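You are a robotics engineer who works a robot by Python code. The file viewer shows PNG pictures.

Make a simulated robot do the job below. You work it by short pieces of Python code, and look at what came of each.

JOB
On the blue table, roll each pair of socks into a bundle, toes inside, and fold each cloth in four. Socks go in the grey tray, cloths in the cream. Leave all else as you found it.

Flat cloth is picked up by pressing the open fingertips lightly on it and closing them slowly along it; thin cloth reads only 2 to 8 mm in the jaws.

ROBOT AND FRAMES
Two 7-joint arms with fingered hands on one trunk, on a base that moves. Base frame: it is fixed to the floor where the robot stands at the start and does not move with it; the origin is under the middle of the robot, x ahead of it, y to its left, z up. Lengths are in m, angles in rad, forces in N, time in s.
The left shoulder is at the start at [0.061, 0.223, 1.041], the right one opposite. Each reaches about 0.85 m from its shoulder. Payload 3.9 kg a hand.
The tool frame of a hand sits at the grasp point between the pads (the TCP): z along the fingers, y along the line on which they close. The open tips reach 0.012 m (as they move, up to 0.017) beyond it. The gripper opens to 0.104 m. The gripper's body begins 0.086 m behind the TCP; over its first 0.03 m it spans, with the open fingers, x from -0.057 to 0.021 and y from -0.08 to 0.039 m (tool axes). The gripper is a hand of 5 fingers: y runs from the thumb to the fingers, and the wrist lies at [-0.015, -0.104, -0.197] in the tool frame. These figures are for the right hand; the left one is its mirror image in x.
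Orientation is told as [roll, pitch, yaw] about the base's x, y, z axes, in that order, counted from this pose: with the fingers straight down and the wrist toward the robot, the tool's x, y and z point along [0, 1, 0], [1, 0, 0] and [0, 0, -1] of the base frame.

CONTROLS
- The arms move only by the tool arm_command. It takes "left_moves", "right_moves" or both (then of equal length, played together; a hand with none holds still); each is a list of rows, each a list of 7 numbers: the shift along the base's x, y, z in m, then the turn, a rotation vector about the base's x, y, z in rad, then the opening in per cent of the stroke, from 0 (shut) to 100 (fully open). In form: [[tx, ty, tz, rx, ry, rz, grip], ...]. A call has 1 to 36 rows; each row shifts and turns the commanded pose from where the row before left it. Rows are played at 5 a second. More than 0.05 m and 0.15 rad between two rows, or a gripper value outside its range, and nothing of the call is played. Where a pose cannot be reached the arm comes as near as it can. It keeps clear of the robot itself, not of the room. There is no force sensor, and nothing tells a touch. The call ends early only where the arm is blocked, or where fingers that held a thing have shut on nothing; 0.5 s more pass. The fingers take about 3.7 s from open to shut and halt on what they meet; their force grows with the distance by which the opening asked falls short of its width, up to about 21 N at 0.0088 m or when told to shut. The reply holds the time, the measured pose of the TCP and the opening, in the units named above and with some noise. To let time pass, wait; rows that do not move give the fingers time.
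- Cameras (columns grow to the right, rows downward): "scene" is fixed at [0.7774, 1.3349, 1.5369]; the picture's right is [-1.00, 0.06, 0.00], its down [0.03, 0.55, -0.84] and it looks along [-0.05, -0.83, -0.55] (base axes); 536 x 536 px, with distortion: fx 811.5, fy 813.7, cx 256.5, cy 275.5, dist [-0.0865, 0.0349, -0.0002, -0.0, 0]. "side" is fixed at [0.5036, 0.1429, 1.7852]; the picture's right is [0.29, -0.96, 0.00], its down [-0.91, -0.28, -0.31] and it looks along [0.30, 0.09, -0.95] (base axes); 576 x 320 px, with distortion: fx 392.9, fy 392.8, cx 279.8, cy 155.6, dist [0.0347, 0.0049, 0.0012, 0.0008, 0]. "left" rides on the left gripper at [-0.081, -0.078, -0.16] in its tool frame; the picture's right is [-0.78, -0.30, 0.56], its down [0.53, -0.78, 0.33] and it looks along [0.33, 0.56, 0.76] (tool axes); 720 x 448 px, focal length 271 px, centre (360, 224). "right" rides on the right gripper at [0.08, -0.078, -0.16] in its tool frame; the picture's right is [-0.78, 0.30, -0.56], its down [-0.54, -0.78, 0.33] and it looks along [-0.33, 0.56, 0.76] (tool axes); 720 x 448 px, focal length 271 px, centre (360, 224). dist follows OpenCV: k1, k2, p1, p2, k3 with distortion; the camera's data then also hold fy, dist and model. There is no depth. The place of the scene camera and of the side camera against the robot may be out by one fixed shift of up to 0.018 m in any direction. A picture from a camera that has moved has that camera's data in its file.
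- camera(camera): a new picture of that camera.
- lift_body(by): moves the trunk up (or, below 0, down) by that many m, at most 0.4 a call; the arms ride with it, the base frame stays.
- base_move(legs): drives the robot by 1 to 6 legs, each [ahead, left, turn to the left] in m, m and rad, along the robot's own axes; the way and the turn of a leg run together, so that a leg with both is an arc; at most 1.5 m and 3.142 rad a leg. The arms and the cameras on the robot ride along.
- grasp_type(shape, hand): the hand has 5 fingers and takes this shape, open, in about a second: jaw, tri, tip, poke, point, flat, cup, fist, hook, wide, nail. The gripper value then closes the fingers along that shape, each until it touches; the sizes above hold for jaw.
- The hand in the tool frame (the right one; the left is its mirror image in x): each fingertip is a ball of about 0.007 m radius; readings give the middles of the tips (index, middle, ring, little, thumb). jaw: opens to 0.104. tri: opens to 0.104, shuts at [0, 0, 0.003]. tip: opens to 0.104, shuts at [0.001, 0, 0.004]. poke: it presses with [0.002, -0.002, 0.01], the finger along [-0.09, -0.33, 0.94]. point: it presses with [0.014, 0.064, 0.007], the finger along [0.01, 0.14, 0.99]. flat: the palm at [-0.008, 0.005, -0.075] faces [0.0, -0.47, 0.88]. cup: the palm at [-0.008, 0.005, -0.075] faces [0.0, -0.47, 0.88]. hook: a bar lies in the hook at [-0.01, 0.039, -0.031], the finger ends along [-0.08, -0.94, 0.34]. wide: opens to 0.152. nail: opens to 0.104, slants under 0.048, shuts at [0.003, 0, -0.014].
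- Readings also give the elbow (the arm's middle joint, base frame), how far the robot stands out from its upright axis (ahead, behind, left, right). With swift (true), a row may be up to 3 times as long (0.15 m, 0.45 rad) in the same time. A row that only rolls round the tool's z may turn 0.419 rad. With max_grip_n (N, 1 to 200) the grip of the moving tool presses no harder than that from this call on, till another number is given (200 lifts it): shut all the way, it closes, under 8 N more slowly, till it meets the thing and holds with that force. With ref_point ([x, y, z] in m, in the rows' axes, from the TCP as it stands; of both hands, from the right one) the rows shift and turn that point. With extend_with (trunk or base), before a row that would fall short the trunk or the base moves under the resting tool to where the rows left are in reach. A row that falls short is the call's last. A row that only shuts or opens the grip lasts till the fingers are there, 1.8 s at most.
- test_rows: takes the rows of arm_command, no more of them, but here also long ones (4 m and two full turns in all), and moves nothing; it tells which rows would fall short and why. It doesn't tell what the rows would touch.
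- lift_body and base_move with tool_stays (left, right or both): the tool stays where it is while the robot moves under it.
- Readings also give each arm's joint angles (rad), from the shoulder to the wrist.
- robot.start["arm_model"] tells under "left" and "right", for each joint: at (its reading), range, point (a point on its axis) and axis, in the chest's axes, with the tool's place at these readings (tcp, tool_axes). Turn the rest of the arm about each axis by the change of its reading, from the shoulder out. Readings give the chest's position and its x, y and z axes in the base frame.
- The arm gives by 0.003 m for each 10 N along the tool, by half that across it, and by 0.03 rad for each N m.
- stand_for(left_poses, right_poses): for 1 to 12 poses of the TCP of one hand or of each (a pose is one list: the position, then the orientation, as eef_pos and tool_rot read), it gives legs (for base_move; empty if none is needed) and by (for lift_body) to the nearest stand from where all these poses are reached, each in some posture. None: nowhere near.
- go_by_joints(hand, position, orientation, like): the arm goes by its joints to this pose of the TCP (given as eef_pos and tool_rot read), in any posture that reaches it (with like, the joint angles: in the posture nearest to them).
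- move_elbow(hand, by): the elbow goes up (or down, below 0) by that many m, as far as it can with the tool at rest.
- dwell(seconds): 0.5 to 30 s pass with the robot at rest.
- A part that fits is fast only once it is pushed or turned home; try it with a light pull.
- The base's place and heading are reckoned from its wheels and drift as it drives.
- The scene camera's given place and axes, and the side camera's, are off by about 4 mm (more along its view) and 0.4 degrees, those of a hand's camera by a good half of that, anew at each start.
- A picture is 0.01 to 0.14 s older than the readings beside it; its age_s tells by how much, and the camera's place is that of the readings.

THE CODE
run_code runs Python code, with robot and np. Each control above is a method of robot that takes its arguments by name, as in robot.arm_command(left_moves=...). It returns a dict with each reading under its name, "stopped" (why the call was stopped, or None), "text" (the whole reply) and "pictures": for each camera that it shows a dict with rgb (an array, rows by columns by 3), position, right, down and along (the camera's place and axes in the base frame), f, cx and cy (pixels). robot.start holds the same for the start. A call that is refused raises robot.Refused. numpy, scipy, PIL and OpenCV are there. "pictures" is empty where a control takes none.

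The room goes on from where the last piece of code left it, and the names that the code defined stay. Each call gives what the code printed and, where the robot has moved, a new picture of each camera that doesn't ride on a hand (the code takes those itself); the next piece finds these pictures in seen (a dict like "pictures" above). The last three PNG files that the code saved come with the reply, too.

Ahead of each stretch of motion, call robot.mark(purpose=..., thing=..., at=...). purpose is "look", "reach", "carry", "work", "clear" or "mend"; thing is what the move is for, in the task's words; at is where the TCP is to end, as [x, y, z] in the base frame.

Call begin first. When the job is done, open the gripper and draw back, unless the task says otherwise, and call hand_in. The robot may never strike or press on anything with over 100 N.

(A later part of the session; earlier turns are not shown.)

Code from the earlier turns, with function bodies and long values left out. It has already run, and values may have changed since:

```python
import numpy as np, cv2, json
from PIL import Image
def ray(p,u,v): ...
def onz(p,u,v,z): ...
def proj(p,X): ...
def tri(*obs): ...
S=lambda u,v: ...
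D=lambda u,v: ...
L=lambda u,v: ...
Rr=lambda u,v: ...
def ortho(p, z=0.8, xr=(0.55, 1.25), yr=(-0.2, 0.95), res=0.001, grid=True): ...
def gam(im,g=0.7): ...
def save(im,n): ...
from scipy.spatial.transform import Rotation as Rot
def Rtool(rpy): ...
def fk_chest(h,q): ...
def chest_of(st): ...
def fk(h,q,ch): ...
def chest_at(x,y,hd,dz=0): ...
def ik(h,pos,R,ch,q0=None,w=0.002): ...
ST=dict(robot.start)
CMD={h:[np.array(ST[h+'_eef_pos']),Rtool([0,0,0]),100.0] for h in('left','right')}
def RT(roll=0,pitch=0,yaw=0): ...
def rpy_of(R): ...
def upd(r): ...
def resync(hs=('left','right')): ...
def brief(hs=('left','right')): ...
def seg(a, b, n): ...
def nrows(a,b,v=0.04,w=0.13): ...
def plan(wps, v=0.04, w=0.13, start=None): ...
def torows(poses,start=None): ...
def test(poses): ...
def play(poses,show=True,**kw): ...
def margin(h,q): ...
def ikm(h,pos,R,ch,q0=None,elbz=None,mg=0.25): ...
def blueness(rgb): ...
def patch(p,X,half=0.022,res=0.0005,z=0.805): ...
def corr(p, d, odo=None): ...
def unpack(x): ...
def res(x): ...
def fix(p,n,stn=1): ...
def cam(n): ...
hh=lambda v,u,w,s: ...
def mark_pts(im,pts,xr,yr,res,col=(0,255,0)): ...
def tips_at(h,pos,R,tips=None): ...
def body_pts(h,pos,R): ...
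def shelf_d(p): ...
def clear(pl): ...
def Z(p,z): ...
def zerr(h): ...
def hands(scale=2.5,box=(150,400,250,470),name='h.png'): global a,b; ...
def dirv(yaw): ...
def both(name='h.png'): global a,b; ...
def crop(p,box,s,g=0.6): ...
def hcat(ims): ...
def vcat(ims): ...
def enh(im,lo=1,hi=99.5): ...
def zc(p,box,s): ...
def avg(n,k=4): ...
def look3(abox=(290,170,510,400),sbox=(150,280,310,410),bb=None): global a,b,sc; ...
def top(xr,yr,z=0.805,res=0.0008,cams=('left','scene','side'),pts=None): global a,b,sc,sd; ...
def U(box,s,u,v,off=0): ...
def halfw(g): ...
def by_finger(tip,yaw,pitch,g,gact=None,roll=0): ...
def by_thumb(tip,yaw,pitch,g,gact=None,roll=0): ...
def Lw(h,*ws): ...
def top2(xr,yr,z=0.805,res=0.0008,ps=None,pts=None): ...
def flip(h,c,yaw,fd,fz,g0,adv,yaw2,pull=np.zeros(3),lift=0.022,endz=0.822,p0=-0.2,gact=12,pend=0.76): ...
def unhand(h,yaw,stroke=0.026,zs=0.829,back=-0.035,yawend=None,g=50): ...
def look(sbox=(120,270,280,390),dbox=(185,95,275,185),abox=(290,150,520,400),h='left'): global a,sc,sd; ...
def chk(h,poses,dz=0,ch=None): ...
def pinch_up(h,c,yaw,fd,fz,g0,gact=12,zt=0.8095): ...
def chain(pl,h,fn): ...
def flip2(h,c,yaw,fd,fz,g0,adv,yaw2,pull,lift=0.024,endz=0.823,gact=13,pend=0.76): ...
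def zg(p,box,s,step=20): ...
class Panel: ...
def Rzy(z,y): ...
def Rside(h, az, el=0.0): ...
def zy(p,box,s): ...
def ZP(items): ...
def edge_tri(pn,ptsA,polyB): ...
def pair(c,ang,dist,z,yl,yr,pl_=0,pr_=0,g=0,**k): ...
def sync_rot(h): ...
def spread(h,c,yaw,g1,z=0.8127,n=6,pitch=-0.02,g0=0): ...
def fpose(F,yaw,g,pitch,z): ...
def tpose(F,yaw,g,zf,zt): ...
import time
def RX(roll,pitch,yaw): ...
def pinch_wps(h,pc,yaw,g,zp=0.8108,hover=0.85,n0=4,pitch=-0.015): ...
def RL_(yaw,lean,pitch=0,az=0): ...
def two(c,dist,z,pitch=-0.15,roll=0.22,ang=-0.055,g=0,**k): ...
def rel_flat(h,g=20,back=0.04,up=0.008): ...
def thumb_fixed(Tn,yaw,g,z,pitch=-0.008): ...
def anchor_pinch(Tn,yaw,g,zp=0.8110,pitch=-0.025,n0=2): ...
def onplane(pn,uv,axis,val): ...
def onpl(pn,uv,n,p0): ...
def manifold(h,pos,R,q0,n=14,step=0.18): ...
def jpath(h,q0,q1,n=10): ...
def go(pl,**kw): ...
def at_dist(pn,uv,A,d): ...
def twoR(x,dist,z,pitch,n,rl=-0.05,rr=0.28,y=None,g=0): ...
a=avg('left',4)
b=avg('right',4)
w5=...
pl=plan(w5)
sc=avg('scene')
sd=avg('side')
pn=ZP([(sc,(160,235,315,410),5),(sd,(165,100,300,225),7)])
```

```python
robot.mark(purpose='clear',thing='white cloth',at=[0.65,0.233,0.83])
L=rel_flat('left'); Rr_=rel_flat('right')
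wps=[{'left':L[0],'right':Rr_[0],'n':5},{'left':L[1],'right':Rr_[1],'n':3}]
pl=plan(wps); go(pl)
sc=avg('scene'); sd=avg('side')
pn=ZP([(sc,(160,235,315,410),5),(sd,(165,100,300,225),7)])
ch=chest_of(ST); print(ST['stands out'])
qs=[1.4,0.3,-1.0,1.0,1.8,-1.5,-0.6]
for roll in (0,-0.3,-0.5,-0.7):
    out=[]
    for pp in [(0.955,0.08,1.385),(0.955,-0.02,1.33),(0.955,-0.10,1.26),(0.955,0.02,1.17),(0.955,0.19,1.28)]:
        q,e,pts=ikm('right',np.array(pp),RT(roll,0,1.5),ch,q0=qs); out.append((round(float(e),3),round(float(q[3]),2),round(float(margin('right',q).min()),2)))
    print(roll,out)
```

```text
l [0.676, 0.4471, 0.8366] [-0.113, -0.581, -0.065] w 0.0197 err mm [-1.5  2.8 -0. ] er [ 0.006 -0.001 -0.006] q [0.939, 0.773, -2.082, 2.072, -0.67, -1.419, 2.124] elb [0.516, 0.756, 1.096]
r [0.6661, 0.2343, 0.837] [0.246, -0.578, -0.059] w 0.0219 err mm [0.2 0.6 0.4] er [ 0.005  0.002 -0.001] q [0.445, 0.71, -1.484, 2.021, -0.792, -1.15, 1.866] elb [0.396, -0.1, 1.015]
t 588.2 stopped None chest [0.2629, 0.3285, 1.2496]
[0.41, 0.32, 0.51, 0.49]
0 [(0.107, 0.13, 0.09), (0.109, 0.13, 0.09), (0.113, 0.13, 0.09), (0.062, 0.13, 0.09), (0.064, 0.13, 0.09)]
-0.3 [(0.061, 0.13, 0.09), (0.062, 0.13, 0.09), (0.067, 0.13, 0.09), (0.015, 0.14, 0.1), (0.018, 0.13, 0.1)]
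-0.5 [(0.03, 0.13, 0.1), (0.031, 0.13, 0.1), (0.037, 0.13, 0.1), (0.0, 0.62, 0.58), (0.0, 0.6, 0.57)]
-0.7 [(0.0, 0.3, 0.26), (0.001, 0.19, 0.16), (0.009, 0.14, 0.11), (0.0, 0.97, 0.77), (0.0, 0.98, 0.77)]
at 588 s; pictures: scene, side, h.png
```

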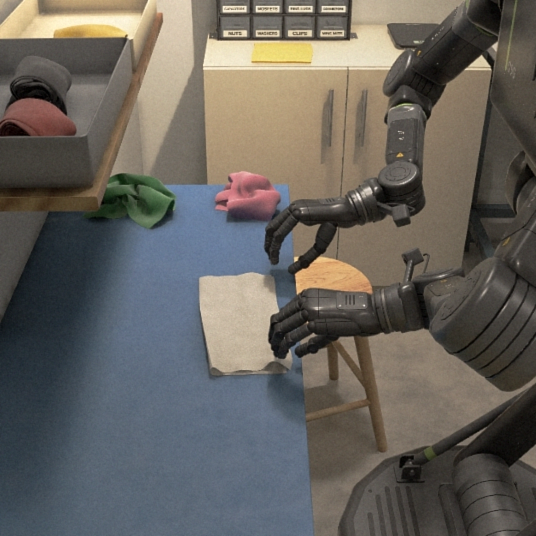

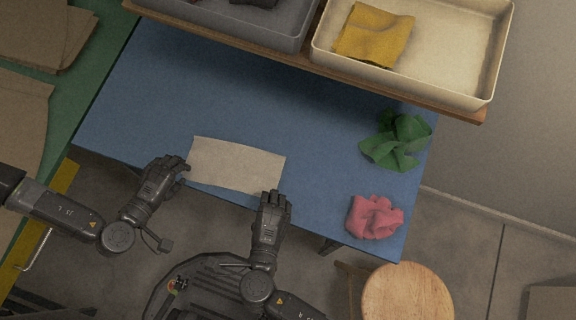

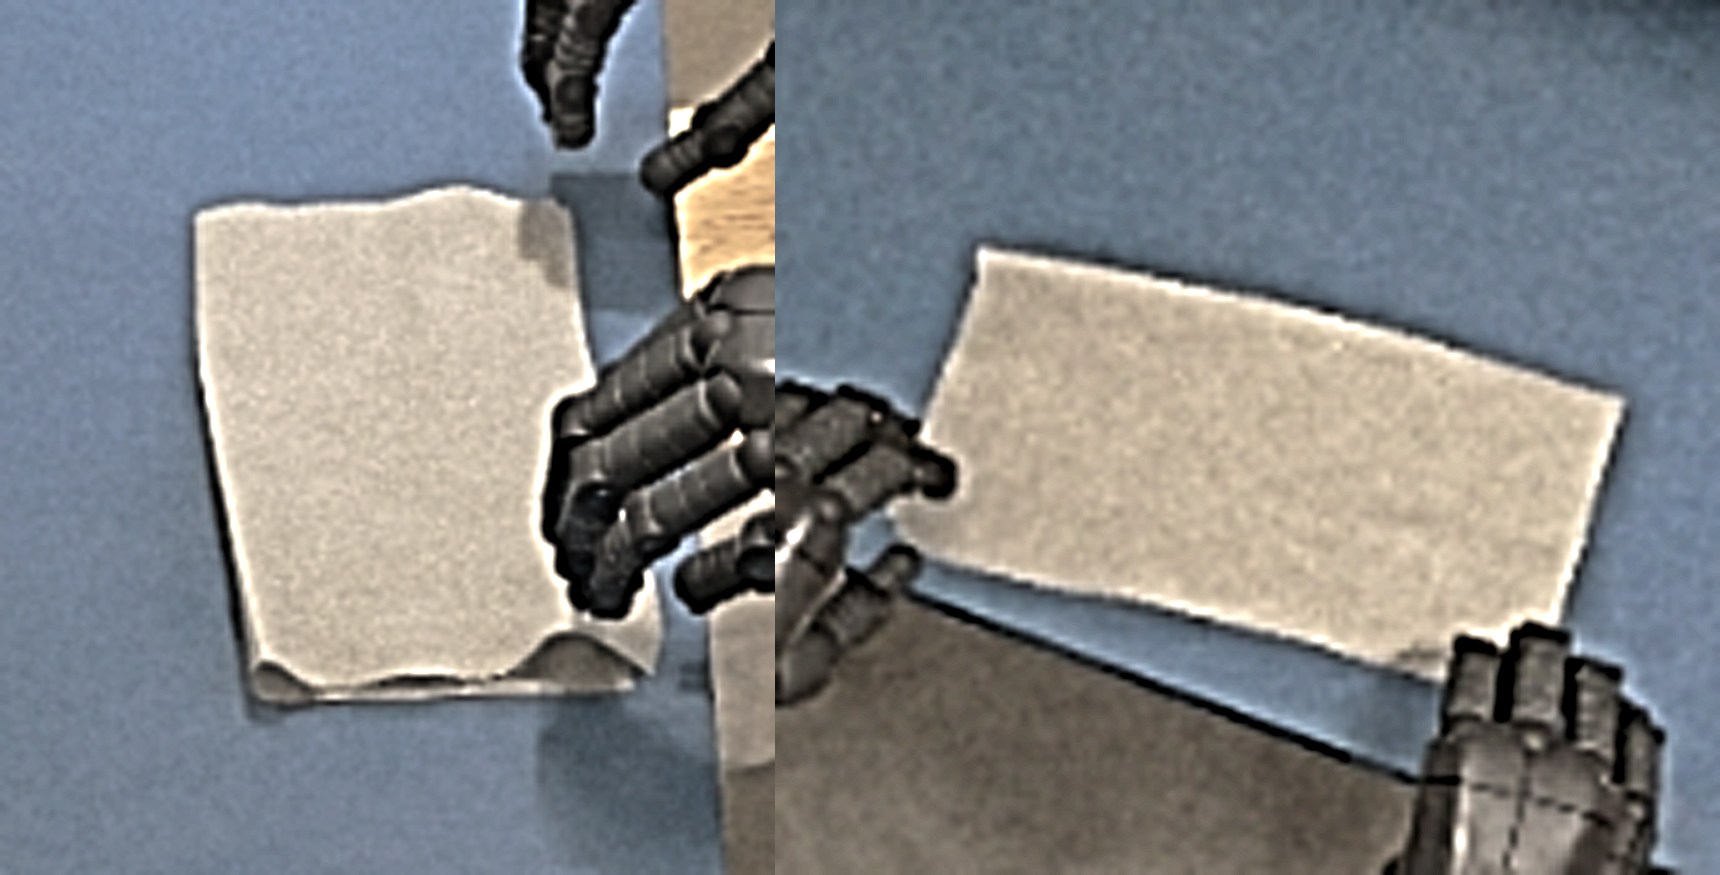

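```python
print(pn.z((655,675),0.805),pn.z((430,678),0.806),pn.z((430,695),0.802),pn.z((320,685),0.804),pn.z((935,400),0.804))
robot.mark(purpose='reach',thing='white cloth',at=[0.738,0.415,0.811])
Tn=np.array([0.738,0.406]); yaw=1.57
hov=thumb_fixed(Tn,yaw,36,0.85,-0.025)
wps=[{'left':((0.675,0.52,0.875),RT(-0.15,-0.35,-0.45),22),'right':((0.69,0.30,0.875),RT(0.12,-0.3,0.7),30),'n':5},
     {'left':((0.72,0.59,0.90),RT(-0.2,-0.2,-0.8),22),'right':hov,'n':6}]
pl=plan(wps); clear(pl)
go(pl); sc=avg('scene'); sd=avg('side'); both()
```

```text
[0.6758 0.4632 0.805 ] [0.7387 0.4622 0.806 ] [0.7388 0.4648 0.802 ] [0.7694 0.4612 0.804 ] [0.7277 0.4638 0.804 ]
left rows 13 shelf clearance 0.185 at 12 body over table 0.064
right rows 13 shelf clearance 0.088 at 12 body over table 0.063
l [0.7194, 0.593, 0.8997] [-0.202, -0.202, -0.805] w 0.0216 err mm [-0.6  3.  -0.3] er [-0.003  0.    -0.005] q [1.656, 1.253, -2.278, 1.772, -0.48, 0.34, 1.934] elb [0.445, 0.85, 1.245]
r [0.7393, 0.4339, 0.8494] [0.005, -0.024, 1.567] w 0.0378 err mm [ 1.3  1.9 -0.6] er [-0.001  0.005 -0.003] q [1.66, -0.176, -2.553, 1.159, 0.236, 0.407, 1.513] elb [0.616, 0.157, 1.259]
t 591.8 stopped None chest [0.265, 0.3312, 1.248]
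at 592 s; pictures: scene, side, h.png
```

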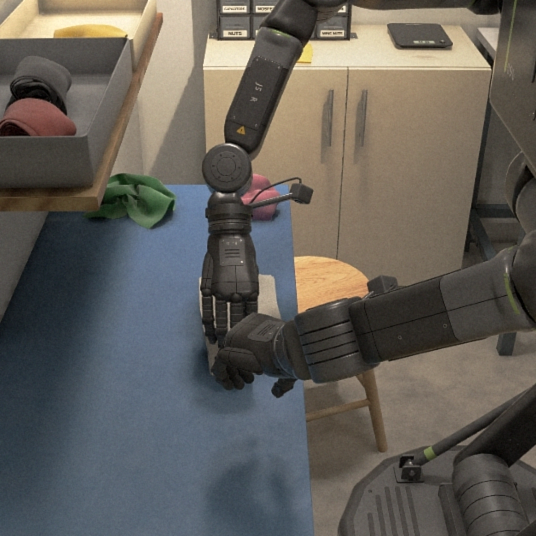

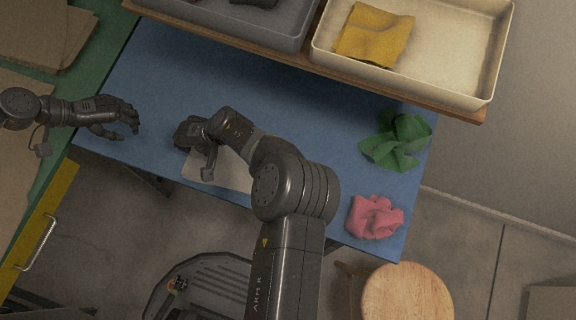

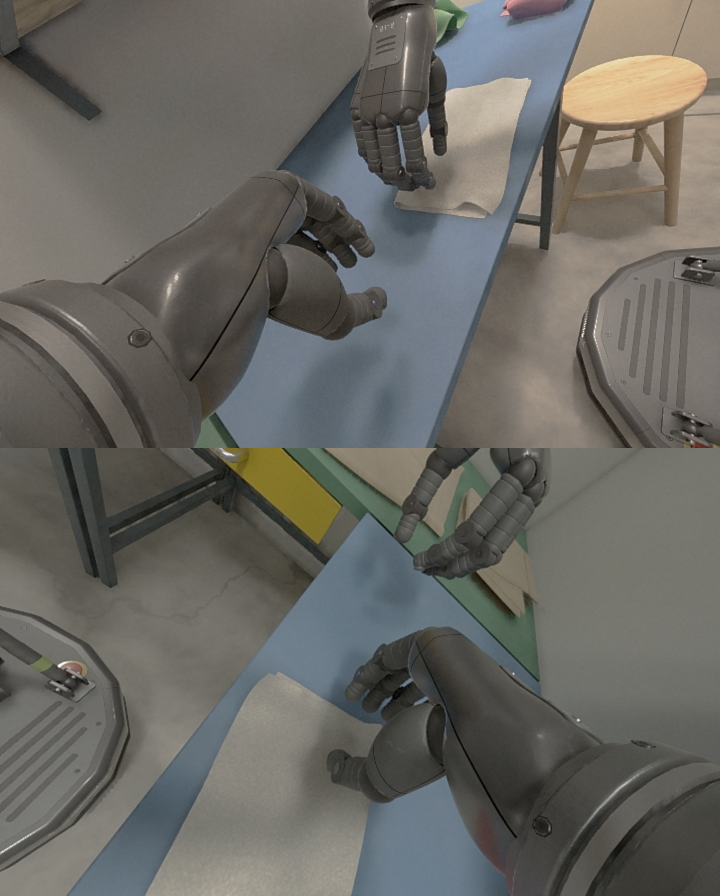

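```python
a=avg('left',3); b=avg('right',3)
pn=ZP([(a,(380,150,520,240),6),(b,(230,200,400,320),5)])
wp=anchor_pinch(Tn,yaw,36,n0=1)
lift=Lw('right',(((0.738,0.40,0.86),RT(0,-0.025,1.57),0),3),(((0.74,0.33,0.98),RT(0,-0.05,1.4),0),4),(((0.745,0.24,1.12),RT(0,-0.1,0.7),0),6))
print(robot.test_rows(**torows(plan(wp+lift)))['text'][:400])
```

```text
right hand would fall short: row 29 (row 29: joint 6, 7 at its end (1 is at the shoulder); short by 0.004 m and 0.017 rad; another posture of the arm reaches the last pose; with extend_with the robot looks for a place from which the rows are in reach)
right fingertips at the last pose, as now bent (base frame): [[0.762, 0.262, 1.118], [0.773, 0.249, 1.118], [0.784, 0.236, 1.122], [0.794, 0.225, 1.
at 592 s; pictures: scene, side, h.png
```

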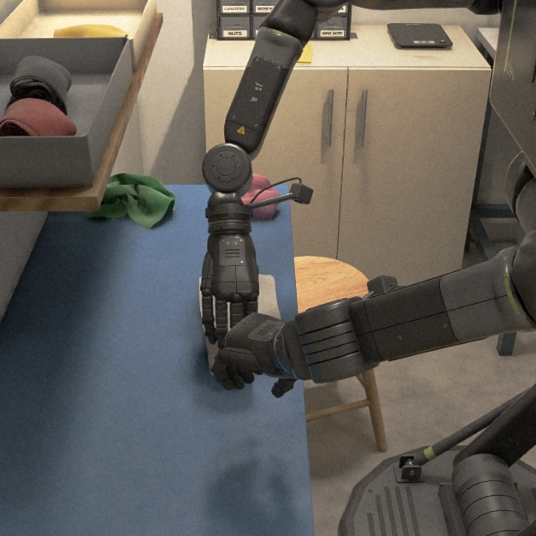

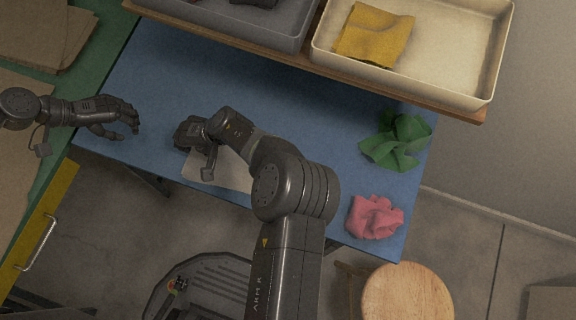

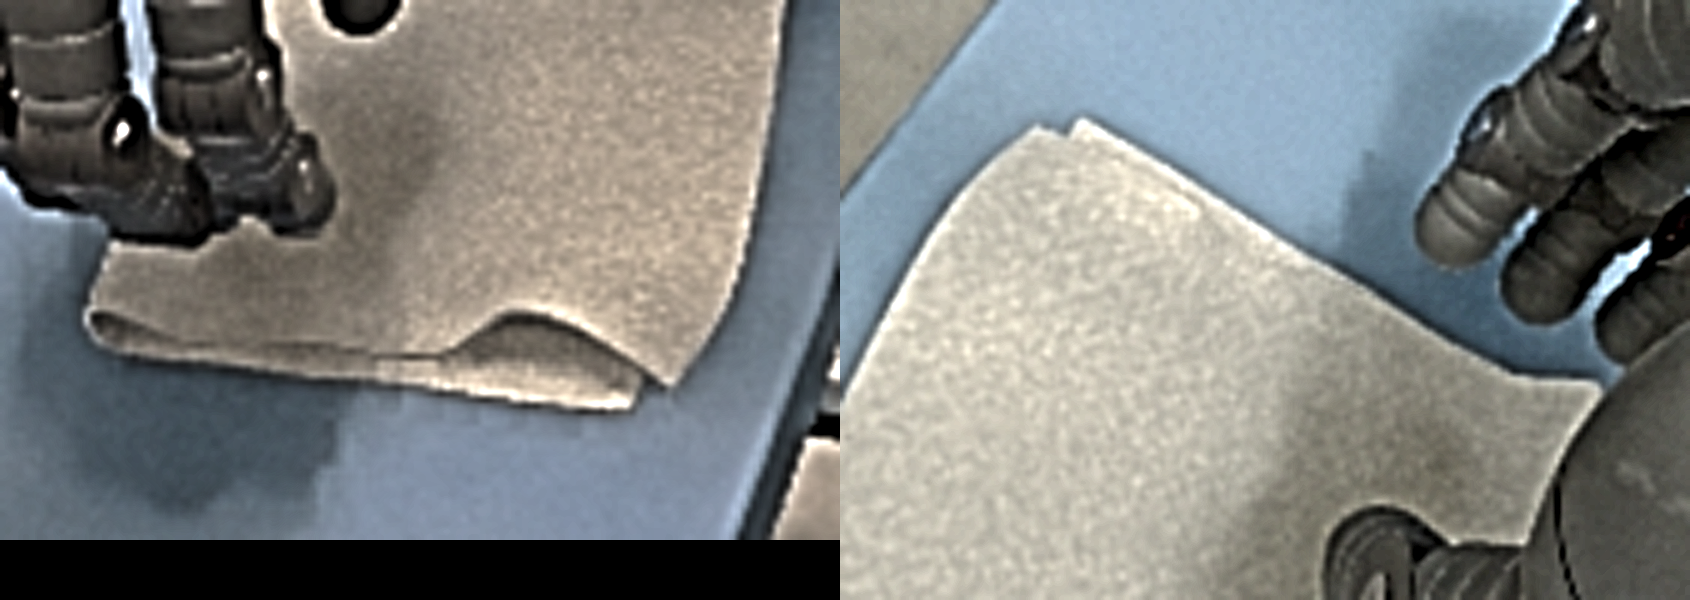

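```python
print(pn.z((1300,252),0.802),pn.z((1083,118),0.802),pn.z((370,383),0.802),pn.z((633,408),0.802),pn.z((370,355),0.804),pn.z((88,325),0.807))
def testlong(wps):
    # coarse rows, as test_rows takes long ones
    pl={h:[tuple(w[h]) for w in wps] for h in wps[0] if h in('left','right')}
    return robot.test_rows(**torows(pl))['text'].split('\n')[0][:200]
P0=thumb_fixed(Tn,1.57,0,0.811,-0.025)
import itertools
for z1,yaw1,pit1 in itertools.product((0.98,1.04),(0.7,0.95),(-0.35,-0.55,-0.75)):
    wps=Lw('right',(P0,1),(((0.738,0.385,0.90),RT(0,-0.1,1.55),0),1),(((0.738,0.345,z1-0.03),RT(0,-0.25,1.4),0),1),(((0.745,0.31,z1+0.02),RT(0,pit1,yaw1),0),1),(((0.77,0.18,1.2),RT(0,-0.4,0.25),0),1),(((0.79,0.02,1.40),RT(0,-0.35,0),0),1))
    pl=plan(wps,v=0.048,w=0.145)
    print(z1,yaw1,pit1,len(pl['right']),robot.test_rows(**torows(pl))['text'].split('\n')[0][:160])
```

```text
[0.7263 0.465  0.802 ] [0.6822 0.4653 0.802 ] [0.7289 0.4678 0.802 ] [0.6816 0.4663 0.802 ] [0.7302 0.4626 0.804 ] [0.7914 0.4651 0.807 ]
0.98 0.7 -0.35 21 every row is in reach
0.98 0.7 -0.55 22 every row is in reach
0.98 0.7 -0.75 22 every row is in reach
0.98 0.95 -0.35 20 every row is in reach
0.98 0.95 -0.55 20 every row is in reach
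0.98 0.95 -0.75 22 every row is in reach
1.04 0.7 -0.35 22 every row is in reach
1.04 0.7 -0.55 23 every row is in reach
1.04 0.7 -0.75 23 every row is in reach
1.04 0.95 -0.35 21 every row is in reach
1.04 0.95 -0.55 21 every row is in reach
1.04 0.95 -0.75 23 every row is in reach
at 592 s; pictures: scene, side
```

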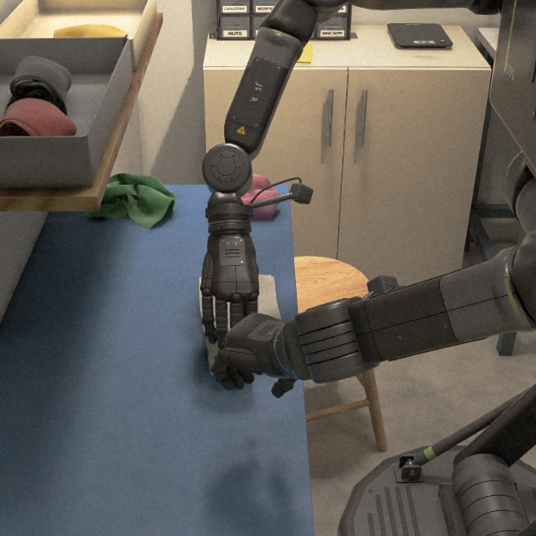

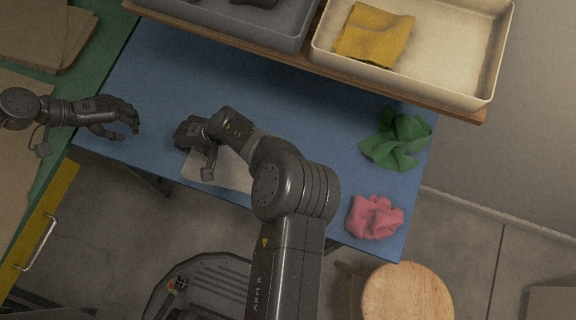

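```python
Tn=np.array([0.736,0.403])
robot.mark(purpose='reach',thing='white cloth',at=[0.736,0.41,0.811])
go(plan(anchor_pinch(Tn,1.57,36,n0=1)))
a=avg('left',3); b=avg('right',3); a1,b1=a,b
robot.mark(purpose='carry',thing='white cloth',at=[0.736,0.40,0.86])
go(plan(Lw('right',(((0.736,0.402,0.855),RT(0,-0.05,1.57),0),3))))
a=avg('left',3); b=avg('right',3)
save(np.vstack([hcat([zy(a1,(370,120,540,250),5),zy(b1,(230,200,400,330),5)]),hcat([zy(a,(370,110,540,240),5),zy(b,(230,200,400,330),5)])]),'h.png')
```

```text
r [0.7372, 0.4123, 0.8122] [0.005, -0.028, 1.567] w 0.0138 err mm [1.2 1.8 1.2] er [ 0.003  0.005 -0.003] q [1.463, -0.023, -2.318, 1.115, -0.379, 0.41, 1.827] elb [0.617, 0.11, 1.201]
t 595.1 stopped None chest [0.2641, 0.3308, 1.2505]
r [0.7367, 0.4027, 0.8545] [0.003, -0.049, 1.567] w 0.0065 err mm [ 0.7  0.7 -0.5] er [-0.001  0.003 -0.003] q [1.538, 0.072, -2.239, 1.255, -0.536, 0.417, 1.965] elb [0.619, 0.08, 1.226]
t 596.3 stopped None chest [0.2647, 0.3307, 1.2505]
at 597 s; pictures: scene, side, h.png
```

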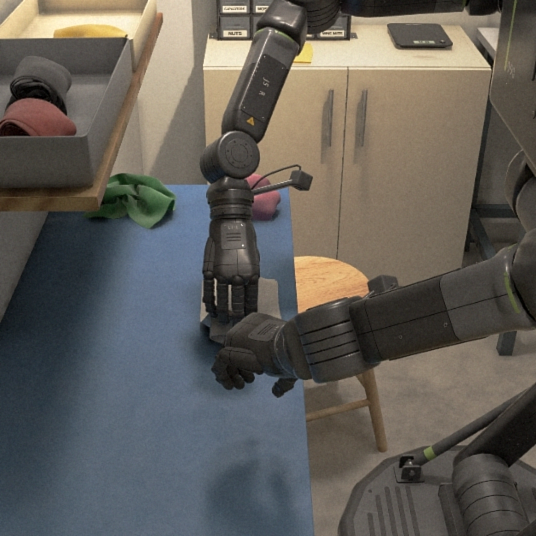

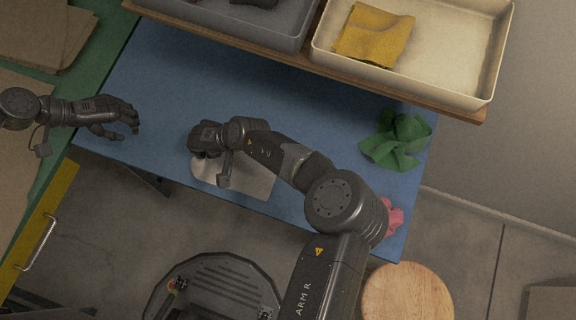

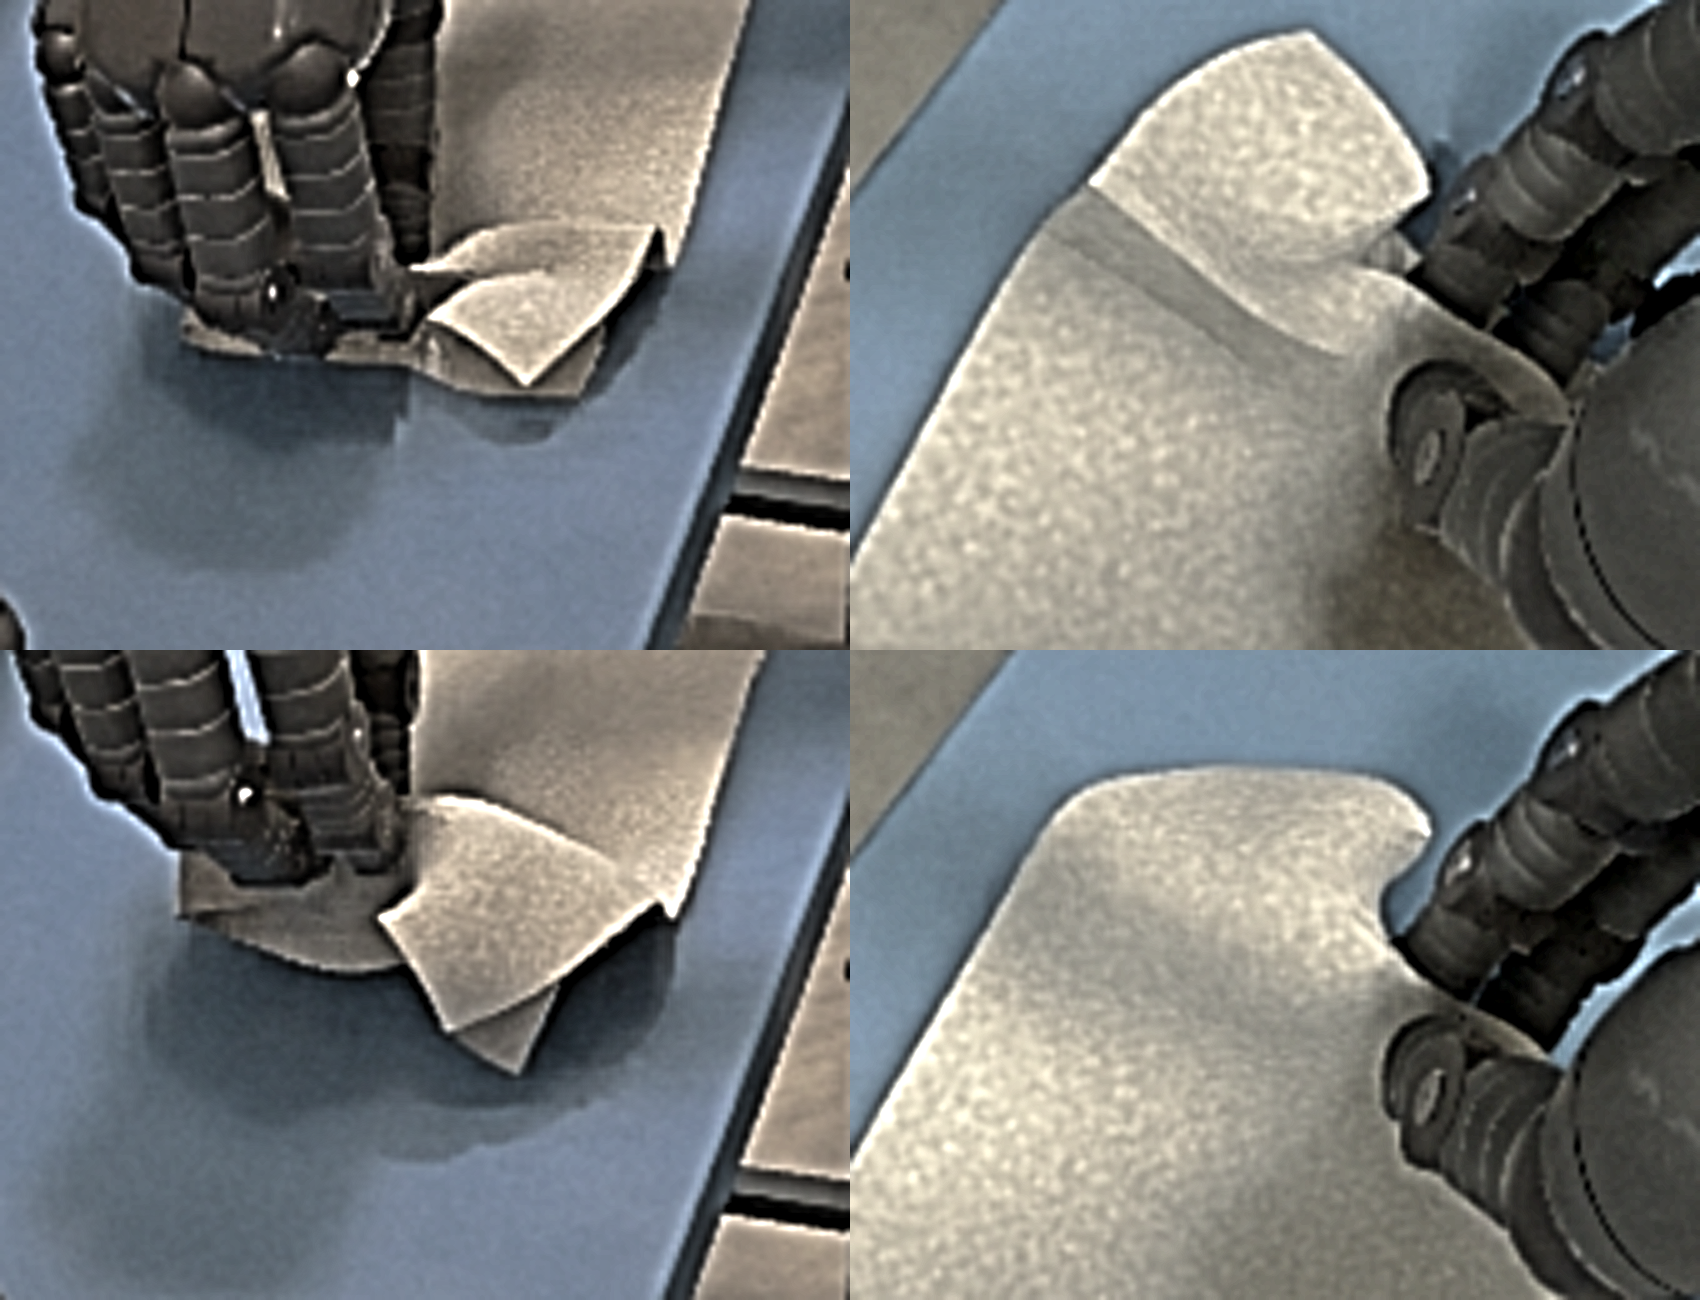

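```python
robot.mark(purpose='carry',thing='white cloth',at=[0.76,0.24,1.12])
wps=Lw('right',(((0.738,0.38,0.91),RT(0,-0.1,1.55),0),2),(((0.738,0.335,0.99),RT(0,-0.25,1.4),0),3),(((0.745,0.30,1.06),RT(0,-0.45,0.9),0),4),(((0.765,0.22,1.14),RT(0,-0.35,0.3),0),5))
pl=plan(wps); clear(pl)
go(pl); time.sleep(2); sc=avg('scene'); sd=avg('side'); both()
```

```text
right rows 15 shelf clearance 0.065 at 14 body over table 0.105
r [0.7656, 0.2209, 1.1399] [0.002, -0.354, 0.3] w 0.0054 err mm [ 0.6  0.9 -0.1] er [ 0.003 -0.003  0.001] q [2.48, 0.483, -2.512, 2.19, 0.602, -0.627, 1.99] elb [0.481, -0.047, 1.474]
t 600.0 stopped None chest [0.2635, 0.3298, 1.2505]
at 602 s; pictures: scene, side, h.png
```

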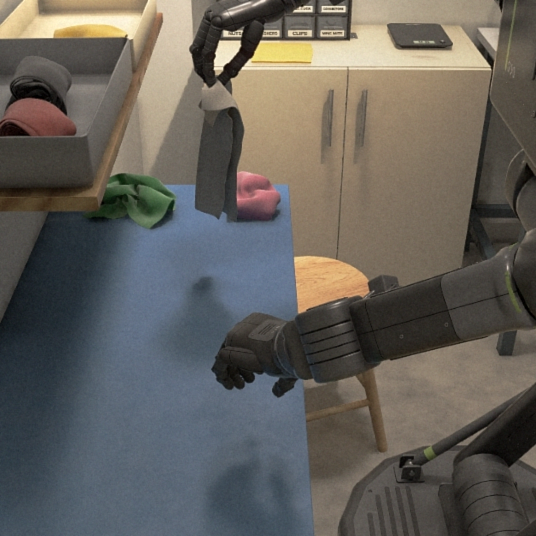

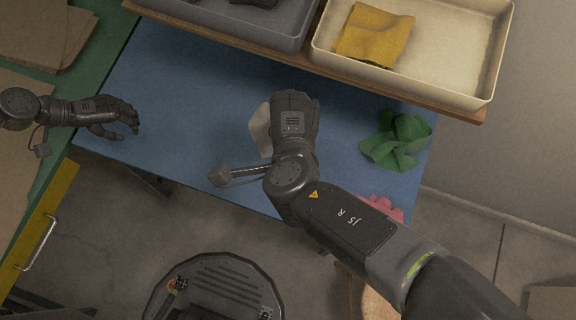

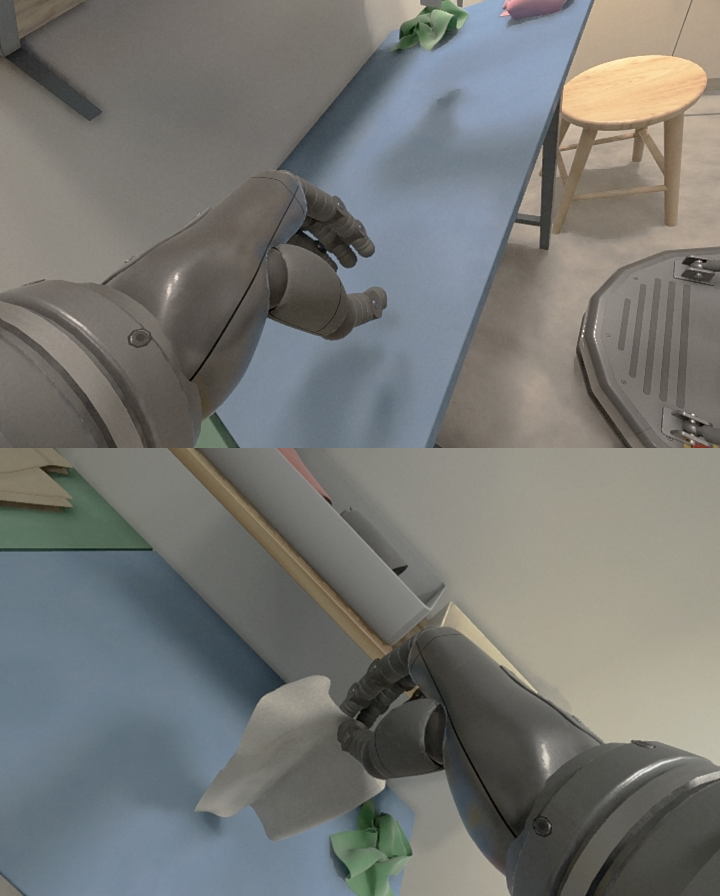

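```python
b=avg('right',4)
pn=ZP([(sc,(175,60,265,235),6),(b,(180,210,410,400),4),(sd,(235,85,295,170),5)])
```

```text
at 602 s; pictures: h.png
```

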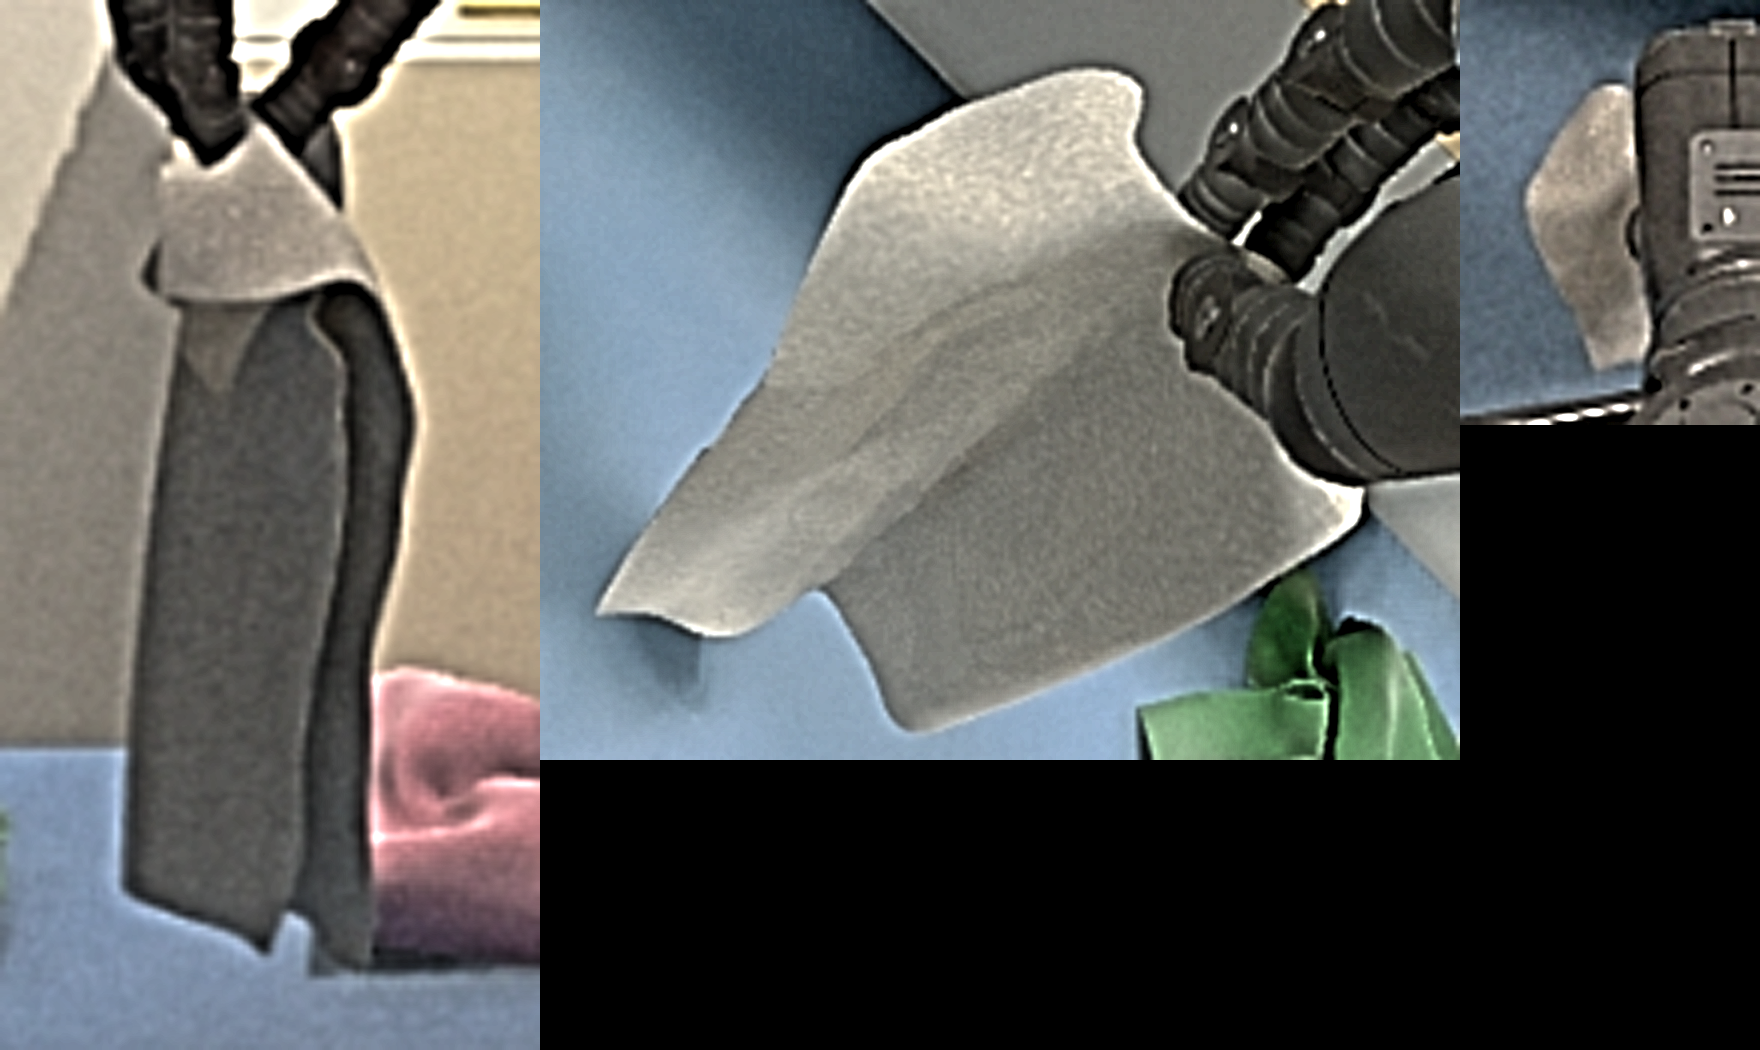

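```python
c1=pn.tri((372,968),(597,614)); c2=pn.tri((125,885),(912,730)); print(c1,c2)
c3=pn.tri((268,952),(705,447)); print(c3)
edge_tri(pn,[(730,635),(820,590),(870,660)],[(372,968),(330,945),(290,910),(200,900),(125,885)])
print(pn.tri((160,290),(1135,90)))
T_=CMD['right'][0]; Rz=Rot.from_euler('z',-0.3).as_matrix()
for c in (c1,c2,c3): print((Rz@(c[0]-T_)).round(3))
top2((0.84,1.12),(-0.14,0.24),z=1.205,res=0.0006,ps=(sd,))
im1=np.array(Image.open('o.png')); top2((0.84,1.12),(-0.14,0.24),z=1.15,res=0.0006,ps=(sd,)); save(hcat([im1,np.array(Image.open('o.png'))]),'o.png')
```

```text
(array([0.7432, 0.2587, 0.9296]), [0.0007, 0.0007]) (array([0.7981, 0.1585, 0.8951]), [0.0102, 0.0102])
(array([0.7755, 0.2713, 0.9462]), [0.0078, 0.0078])
(730, 635) [298. 917.] (array([0.7606, 0.2285, 0.9278]), [0.0, 0.0])
(820, 590) [204. 900.] (array([0.785 , 0.2165, 0.927 ]), [0.0, 0.0])
(870, 660) [200. 900.] (array([0.7863, 0.1893, 0.9124]), [0.0001, 0.0001])
(array([0.7955, 0.2579, 1.12  ]), [0.0101, 0.0101])
[-0.009  0.043 -0.21 ]
[ 0.013 -0.069 -0.245]
[ 0.025  0.046 -0.194]
at 602 s; pictures: o.png
```

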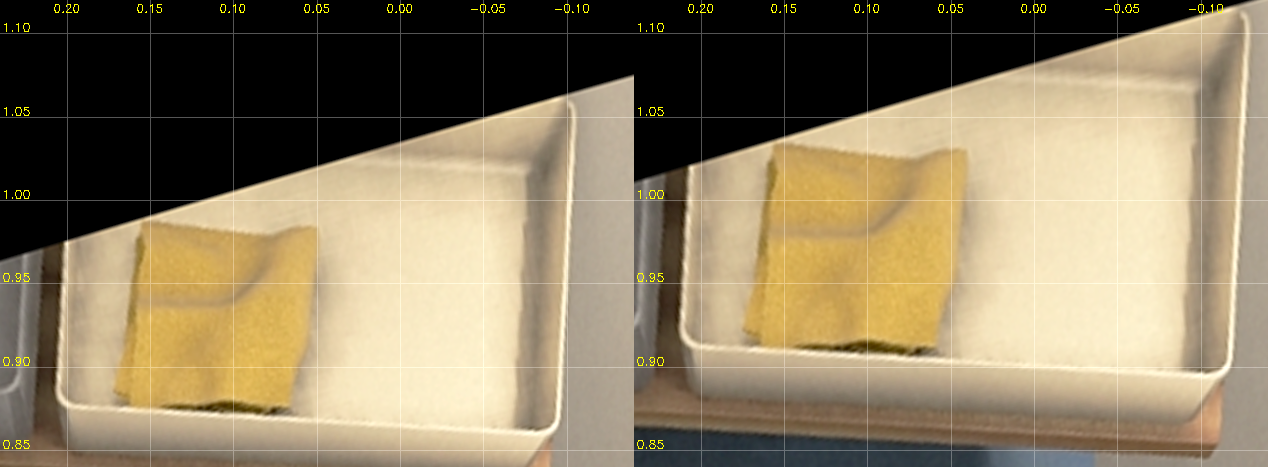

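```python
robot.mark(purpose='carry',thing='white cloth',at=[1.05,-0.024,1.25])
ya=-0.13
wps=Lw('right',(((0.785,0.07,1.31),RT(0,-0.35,0.05),0),6),(((0.82,-0.010,1.375),RT(0,-0.35,ya),0),4),(((0.90,-0.014,1.37),RT(0,-0.35,ya),0),4),(((0.97,-0.018,1.335),RT(0,-0.38,ya),0),4),(((1.02,-0.021,1.298),RT(0,-0.42,ya),0),3),(((1.048,-0.022,1.272),RT(0,-0.45,ya),0),3),(((1.052,-0.022,1.25),RT(0,-0.45,ya),0),2))
pl=plan(wps); print(len(pl['right']))
go(pl); time.sleep(1); sc=avg('scene'); sd=avg('side'); b=avg('right',3)
save(hcat([gam(b['rgb']),zc(sd,(380,0,540,130),4)]),'h.png')
```

```text
26
r [1.0528, -0.0213, 1.2502] [0.005, -0.45, -0.131] w 0.0046 err mm [0.8 0.7 0.2] er [ 0.004 -0.001  0.001] q [1.941, 0.464, -2.002, 0.712, 1.548, -0.616, 0.489] elb [0.5699, -0.04, 1.35]
t 608.8 stopped None chest [0.265, 0.3291, 1.2499]
at 609 s; pictures: scene, side, h.png
```

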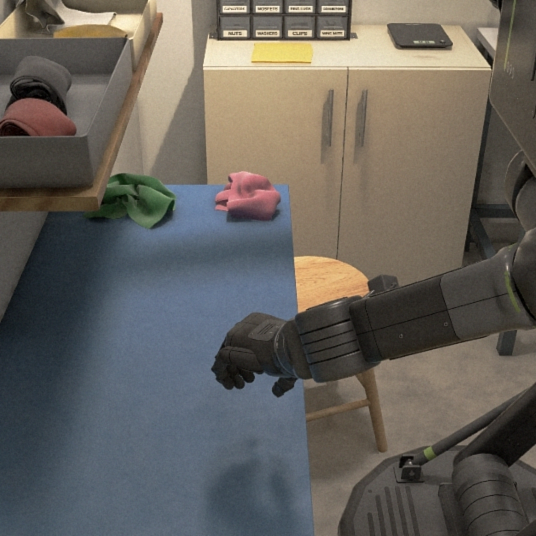

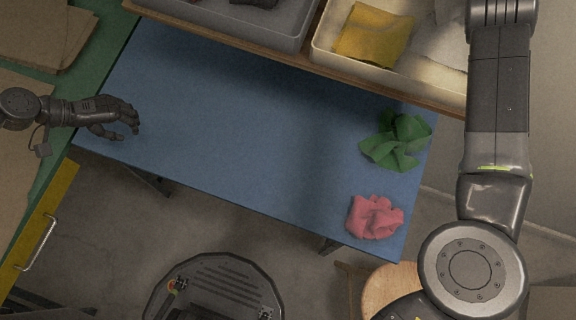

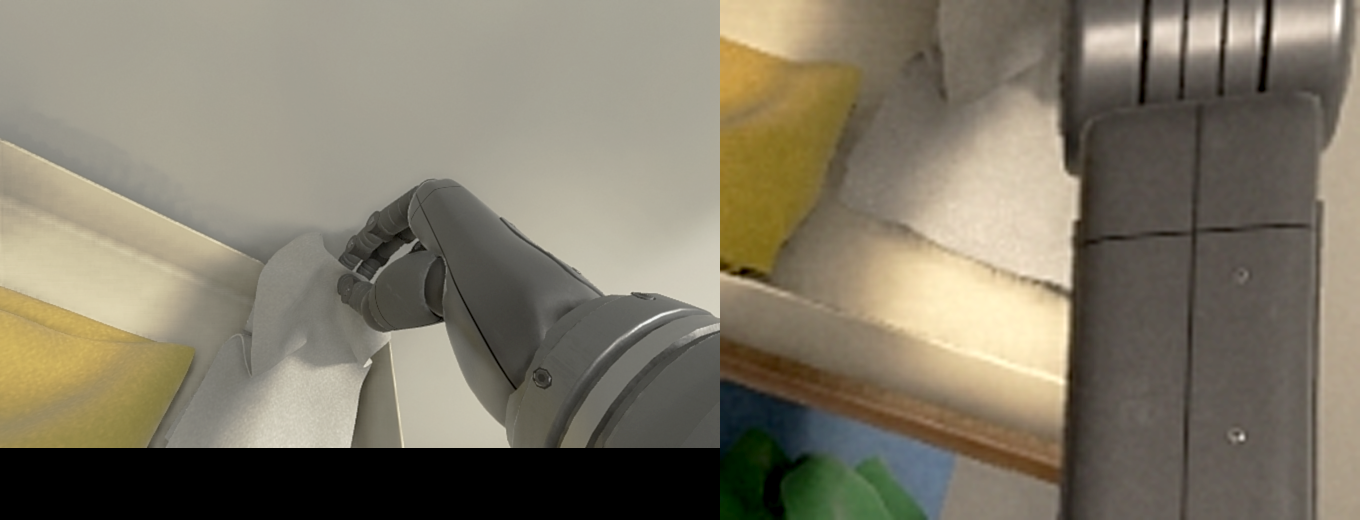

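```python
b=avg('right',5); sd=avg('side',6)
pn=ZP([(b,(150,220,410,448),4),(sd,(400,0,480,90),8)])
top2((0.86,1.12),(-0.14,0.12),z=1.152,res=0.0005,ps=(sd,b))
```

```text
at 609 s; pictures: h.png, o.png
```

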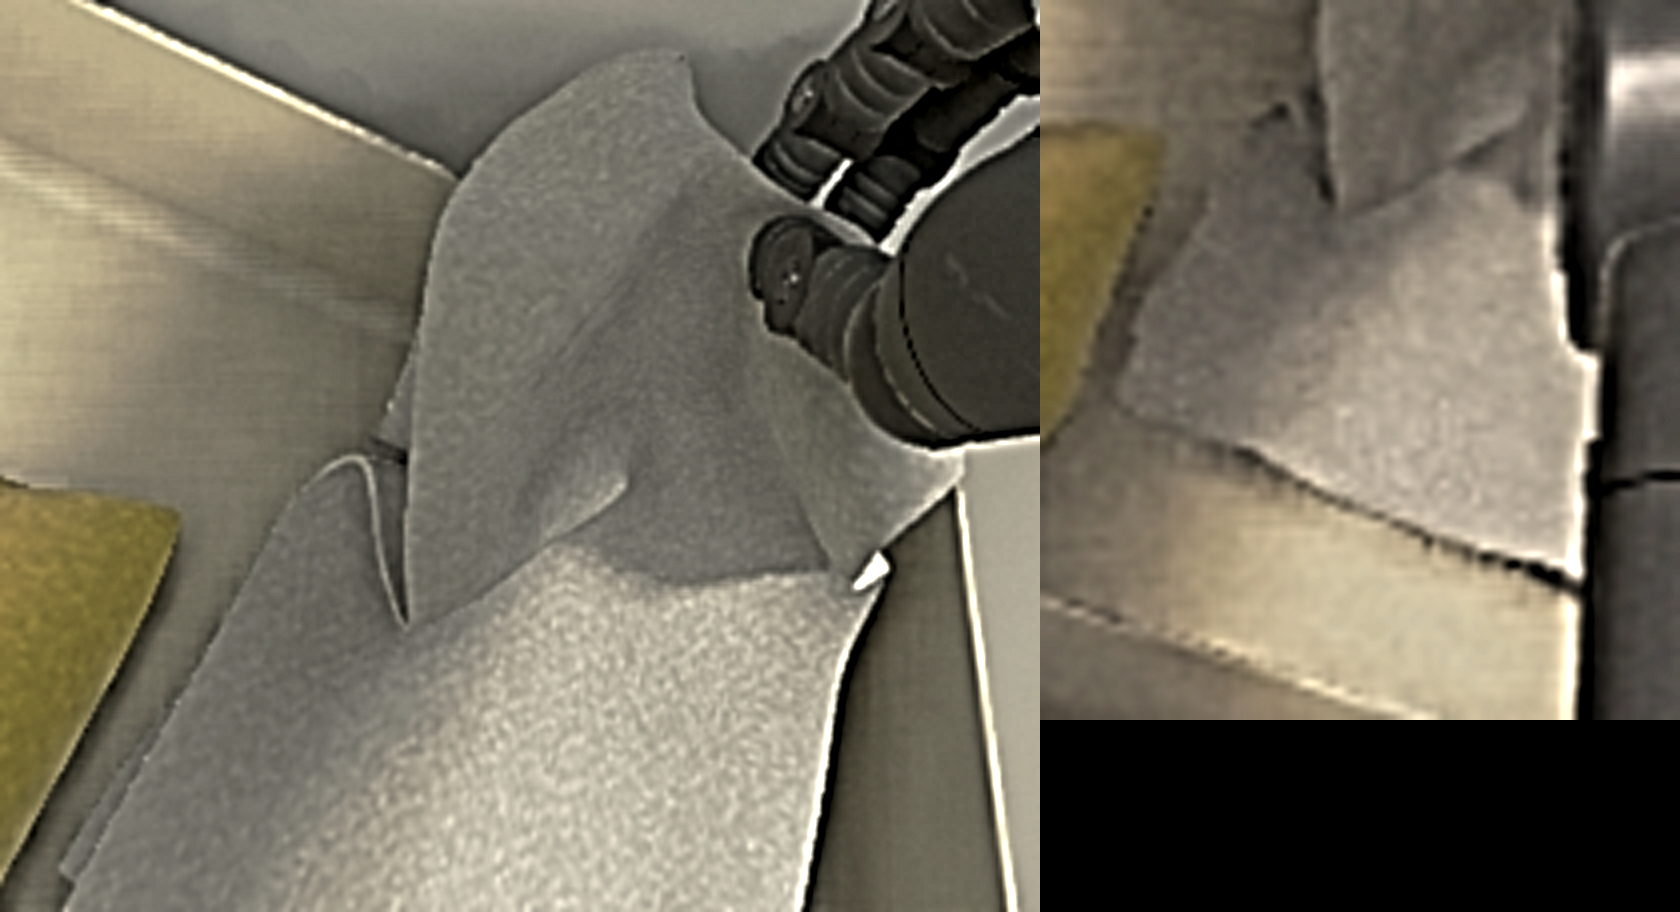

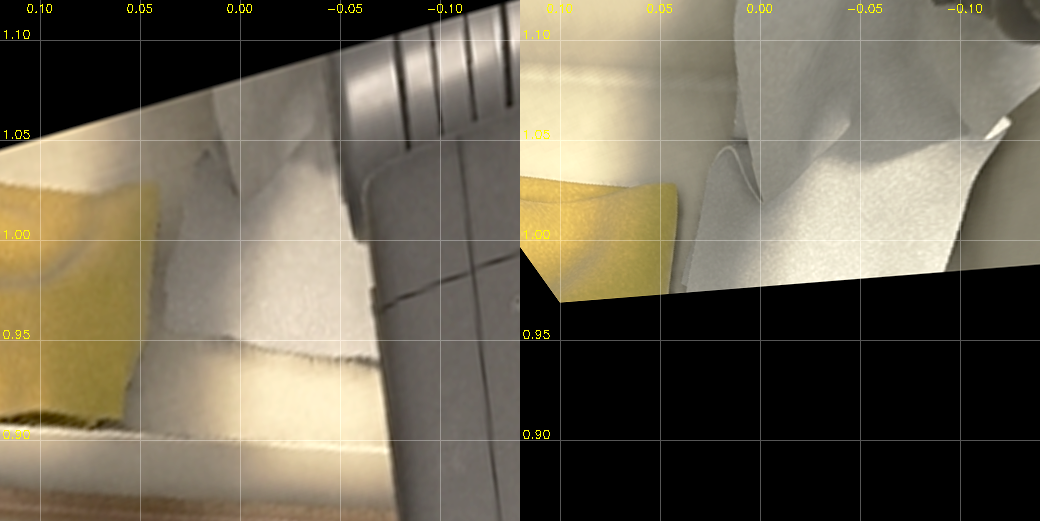

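```python
for z_ in (1.195,1.205): print('far rim',z_,pn.z((90,2),z_),pn.z((450,175),z_),'right rim',pn.z((963,500),z_),pn.z((1012,905),z_))
for z_ in (1.149,1.16): print('fillet',z_,pn.z((10,160),z_),pn.z((400,335),z_))
print('buckle',pn.tri((405,625),(1335,208)),pn.tri((350,458),(1288,103)))
print('yellow',pn.tri((178,515),(1165,135)))
print('crease pt',pn.tri((628,480),(1527,108)))
save(zy(sc,(0,0,170,70),8),'f.png')
```

```text
far rim 1.195 [1.0879 0.096  1.195 ] [1.0837 0.0263 1.195 ] right rim [ 1.0533 -0.1105  1.195 ] [ 0.977  -0.1056  1.195 ]
far rim 1.205 [1.0782 0.0948 1.205 ] [1.0743 0.0293 1.205 ] right rim [ 1.0457 -0.0994  1.205 ] [ 0.9739 -0.0948  1.205 ]
fillet 1.149 [1.086  0.0958 1.149 ] [1.078  0.0137 1.149 ]
fillet 1.16 [1.0777 0.0948 1.16  ] [1.0701 0.0169 1.16  ]
buckle (array([1.0164, 0.0011, 1.1572]), [0.0002, 0.0002]) (array([1.0483, 0.0158, 1.1487]), [0.0006, 0.0006])
yellow (array([1.0265, 0.0425, 1.1551]), [0.0007, 0.0007])
crease pt (array([ 1.0467, -0.0335,  1.1693]), [0.002, 0.002])
at 609 s; pictures: f.png
```

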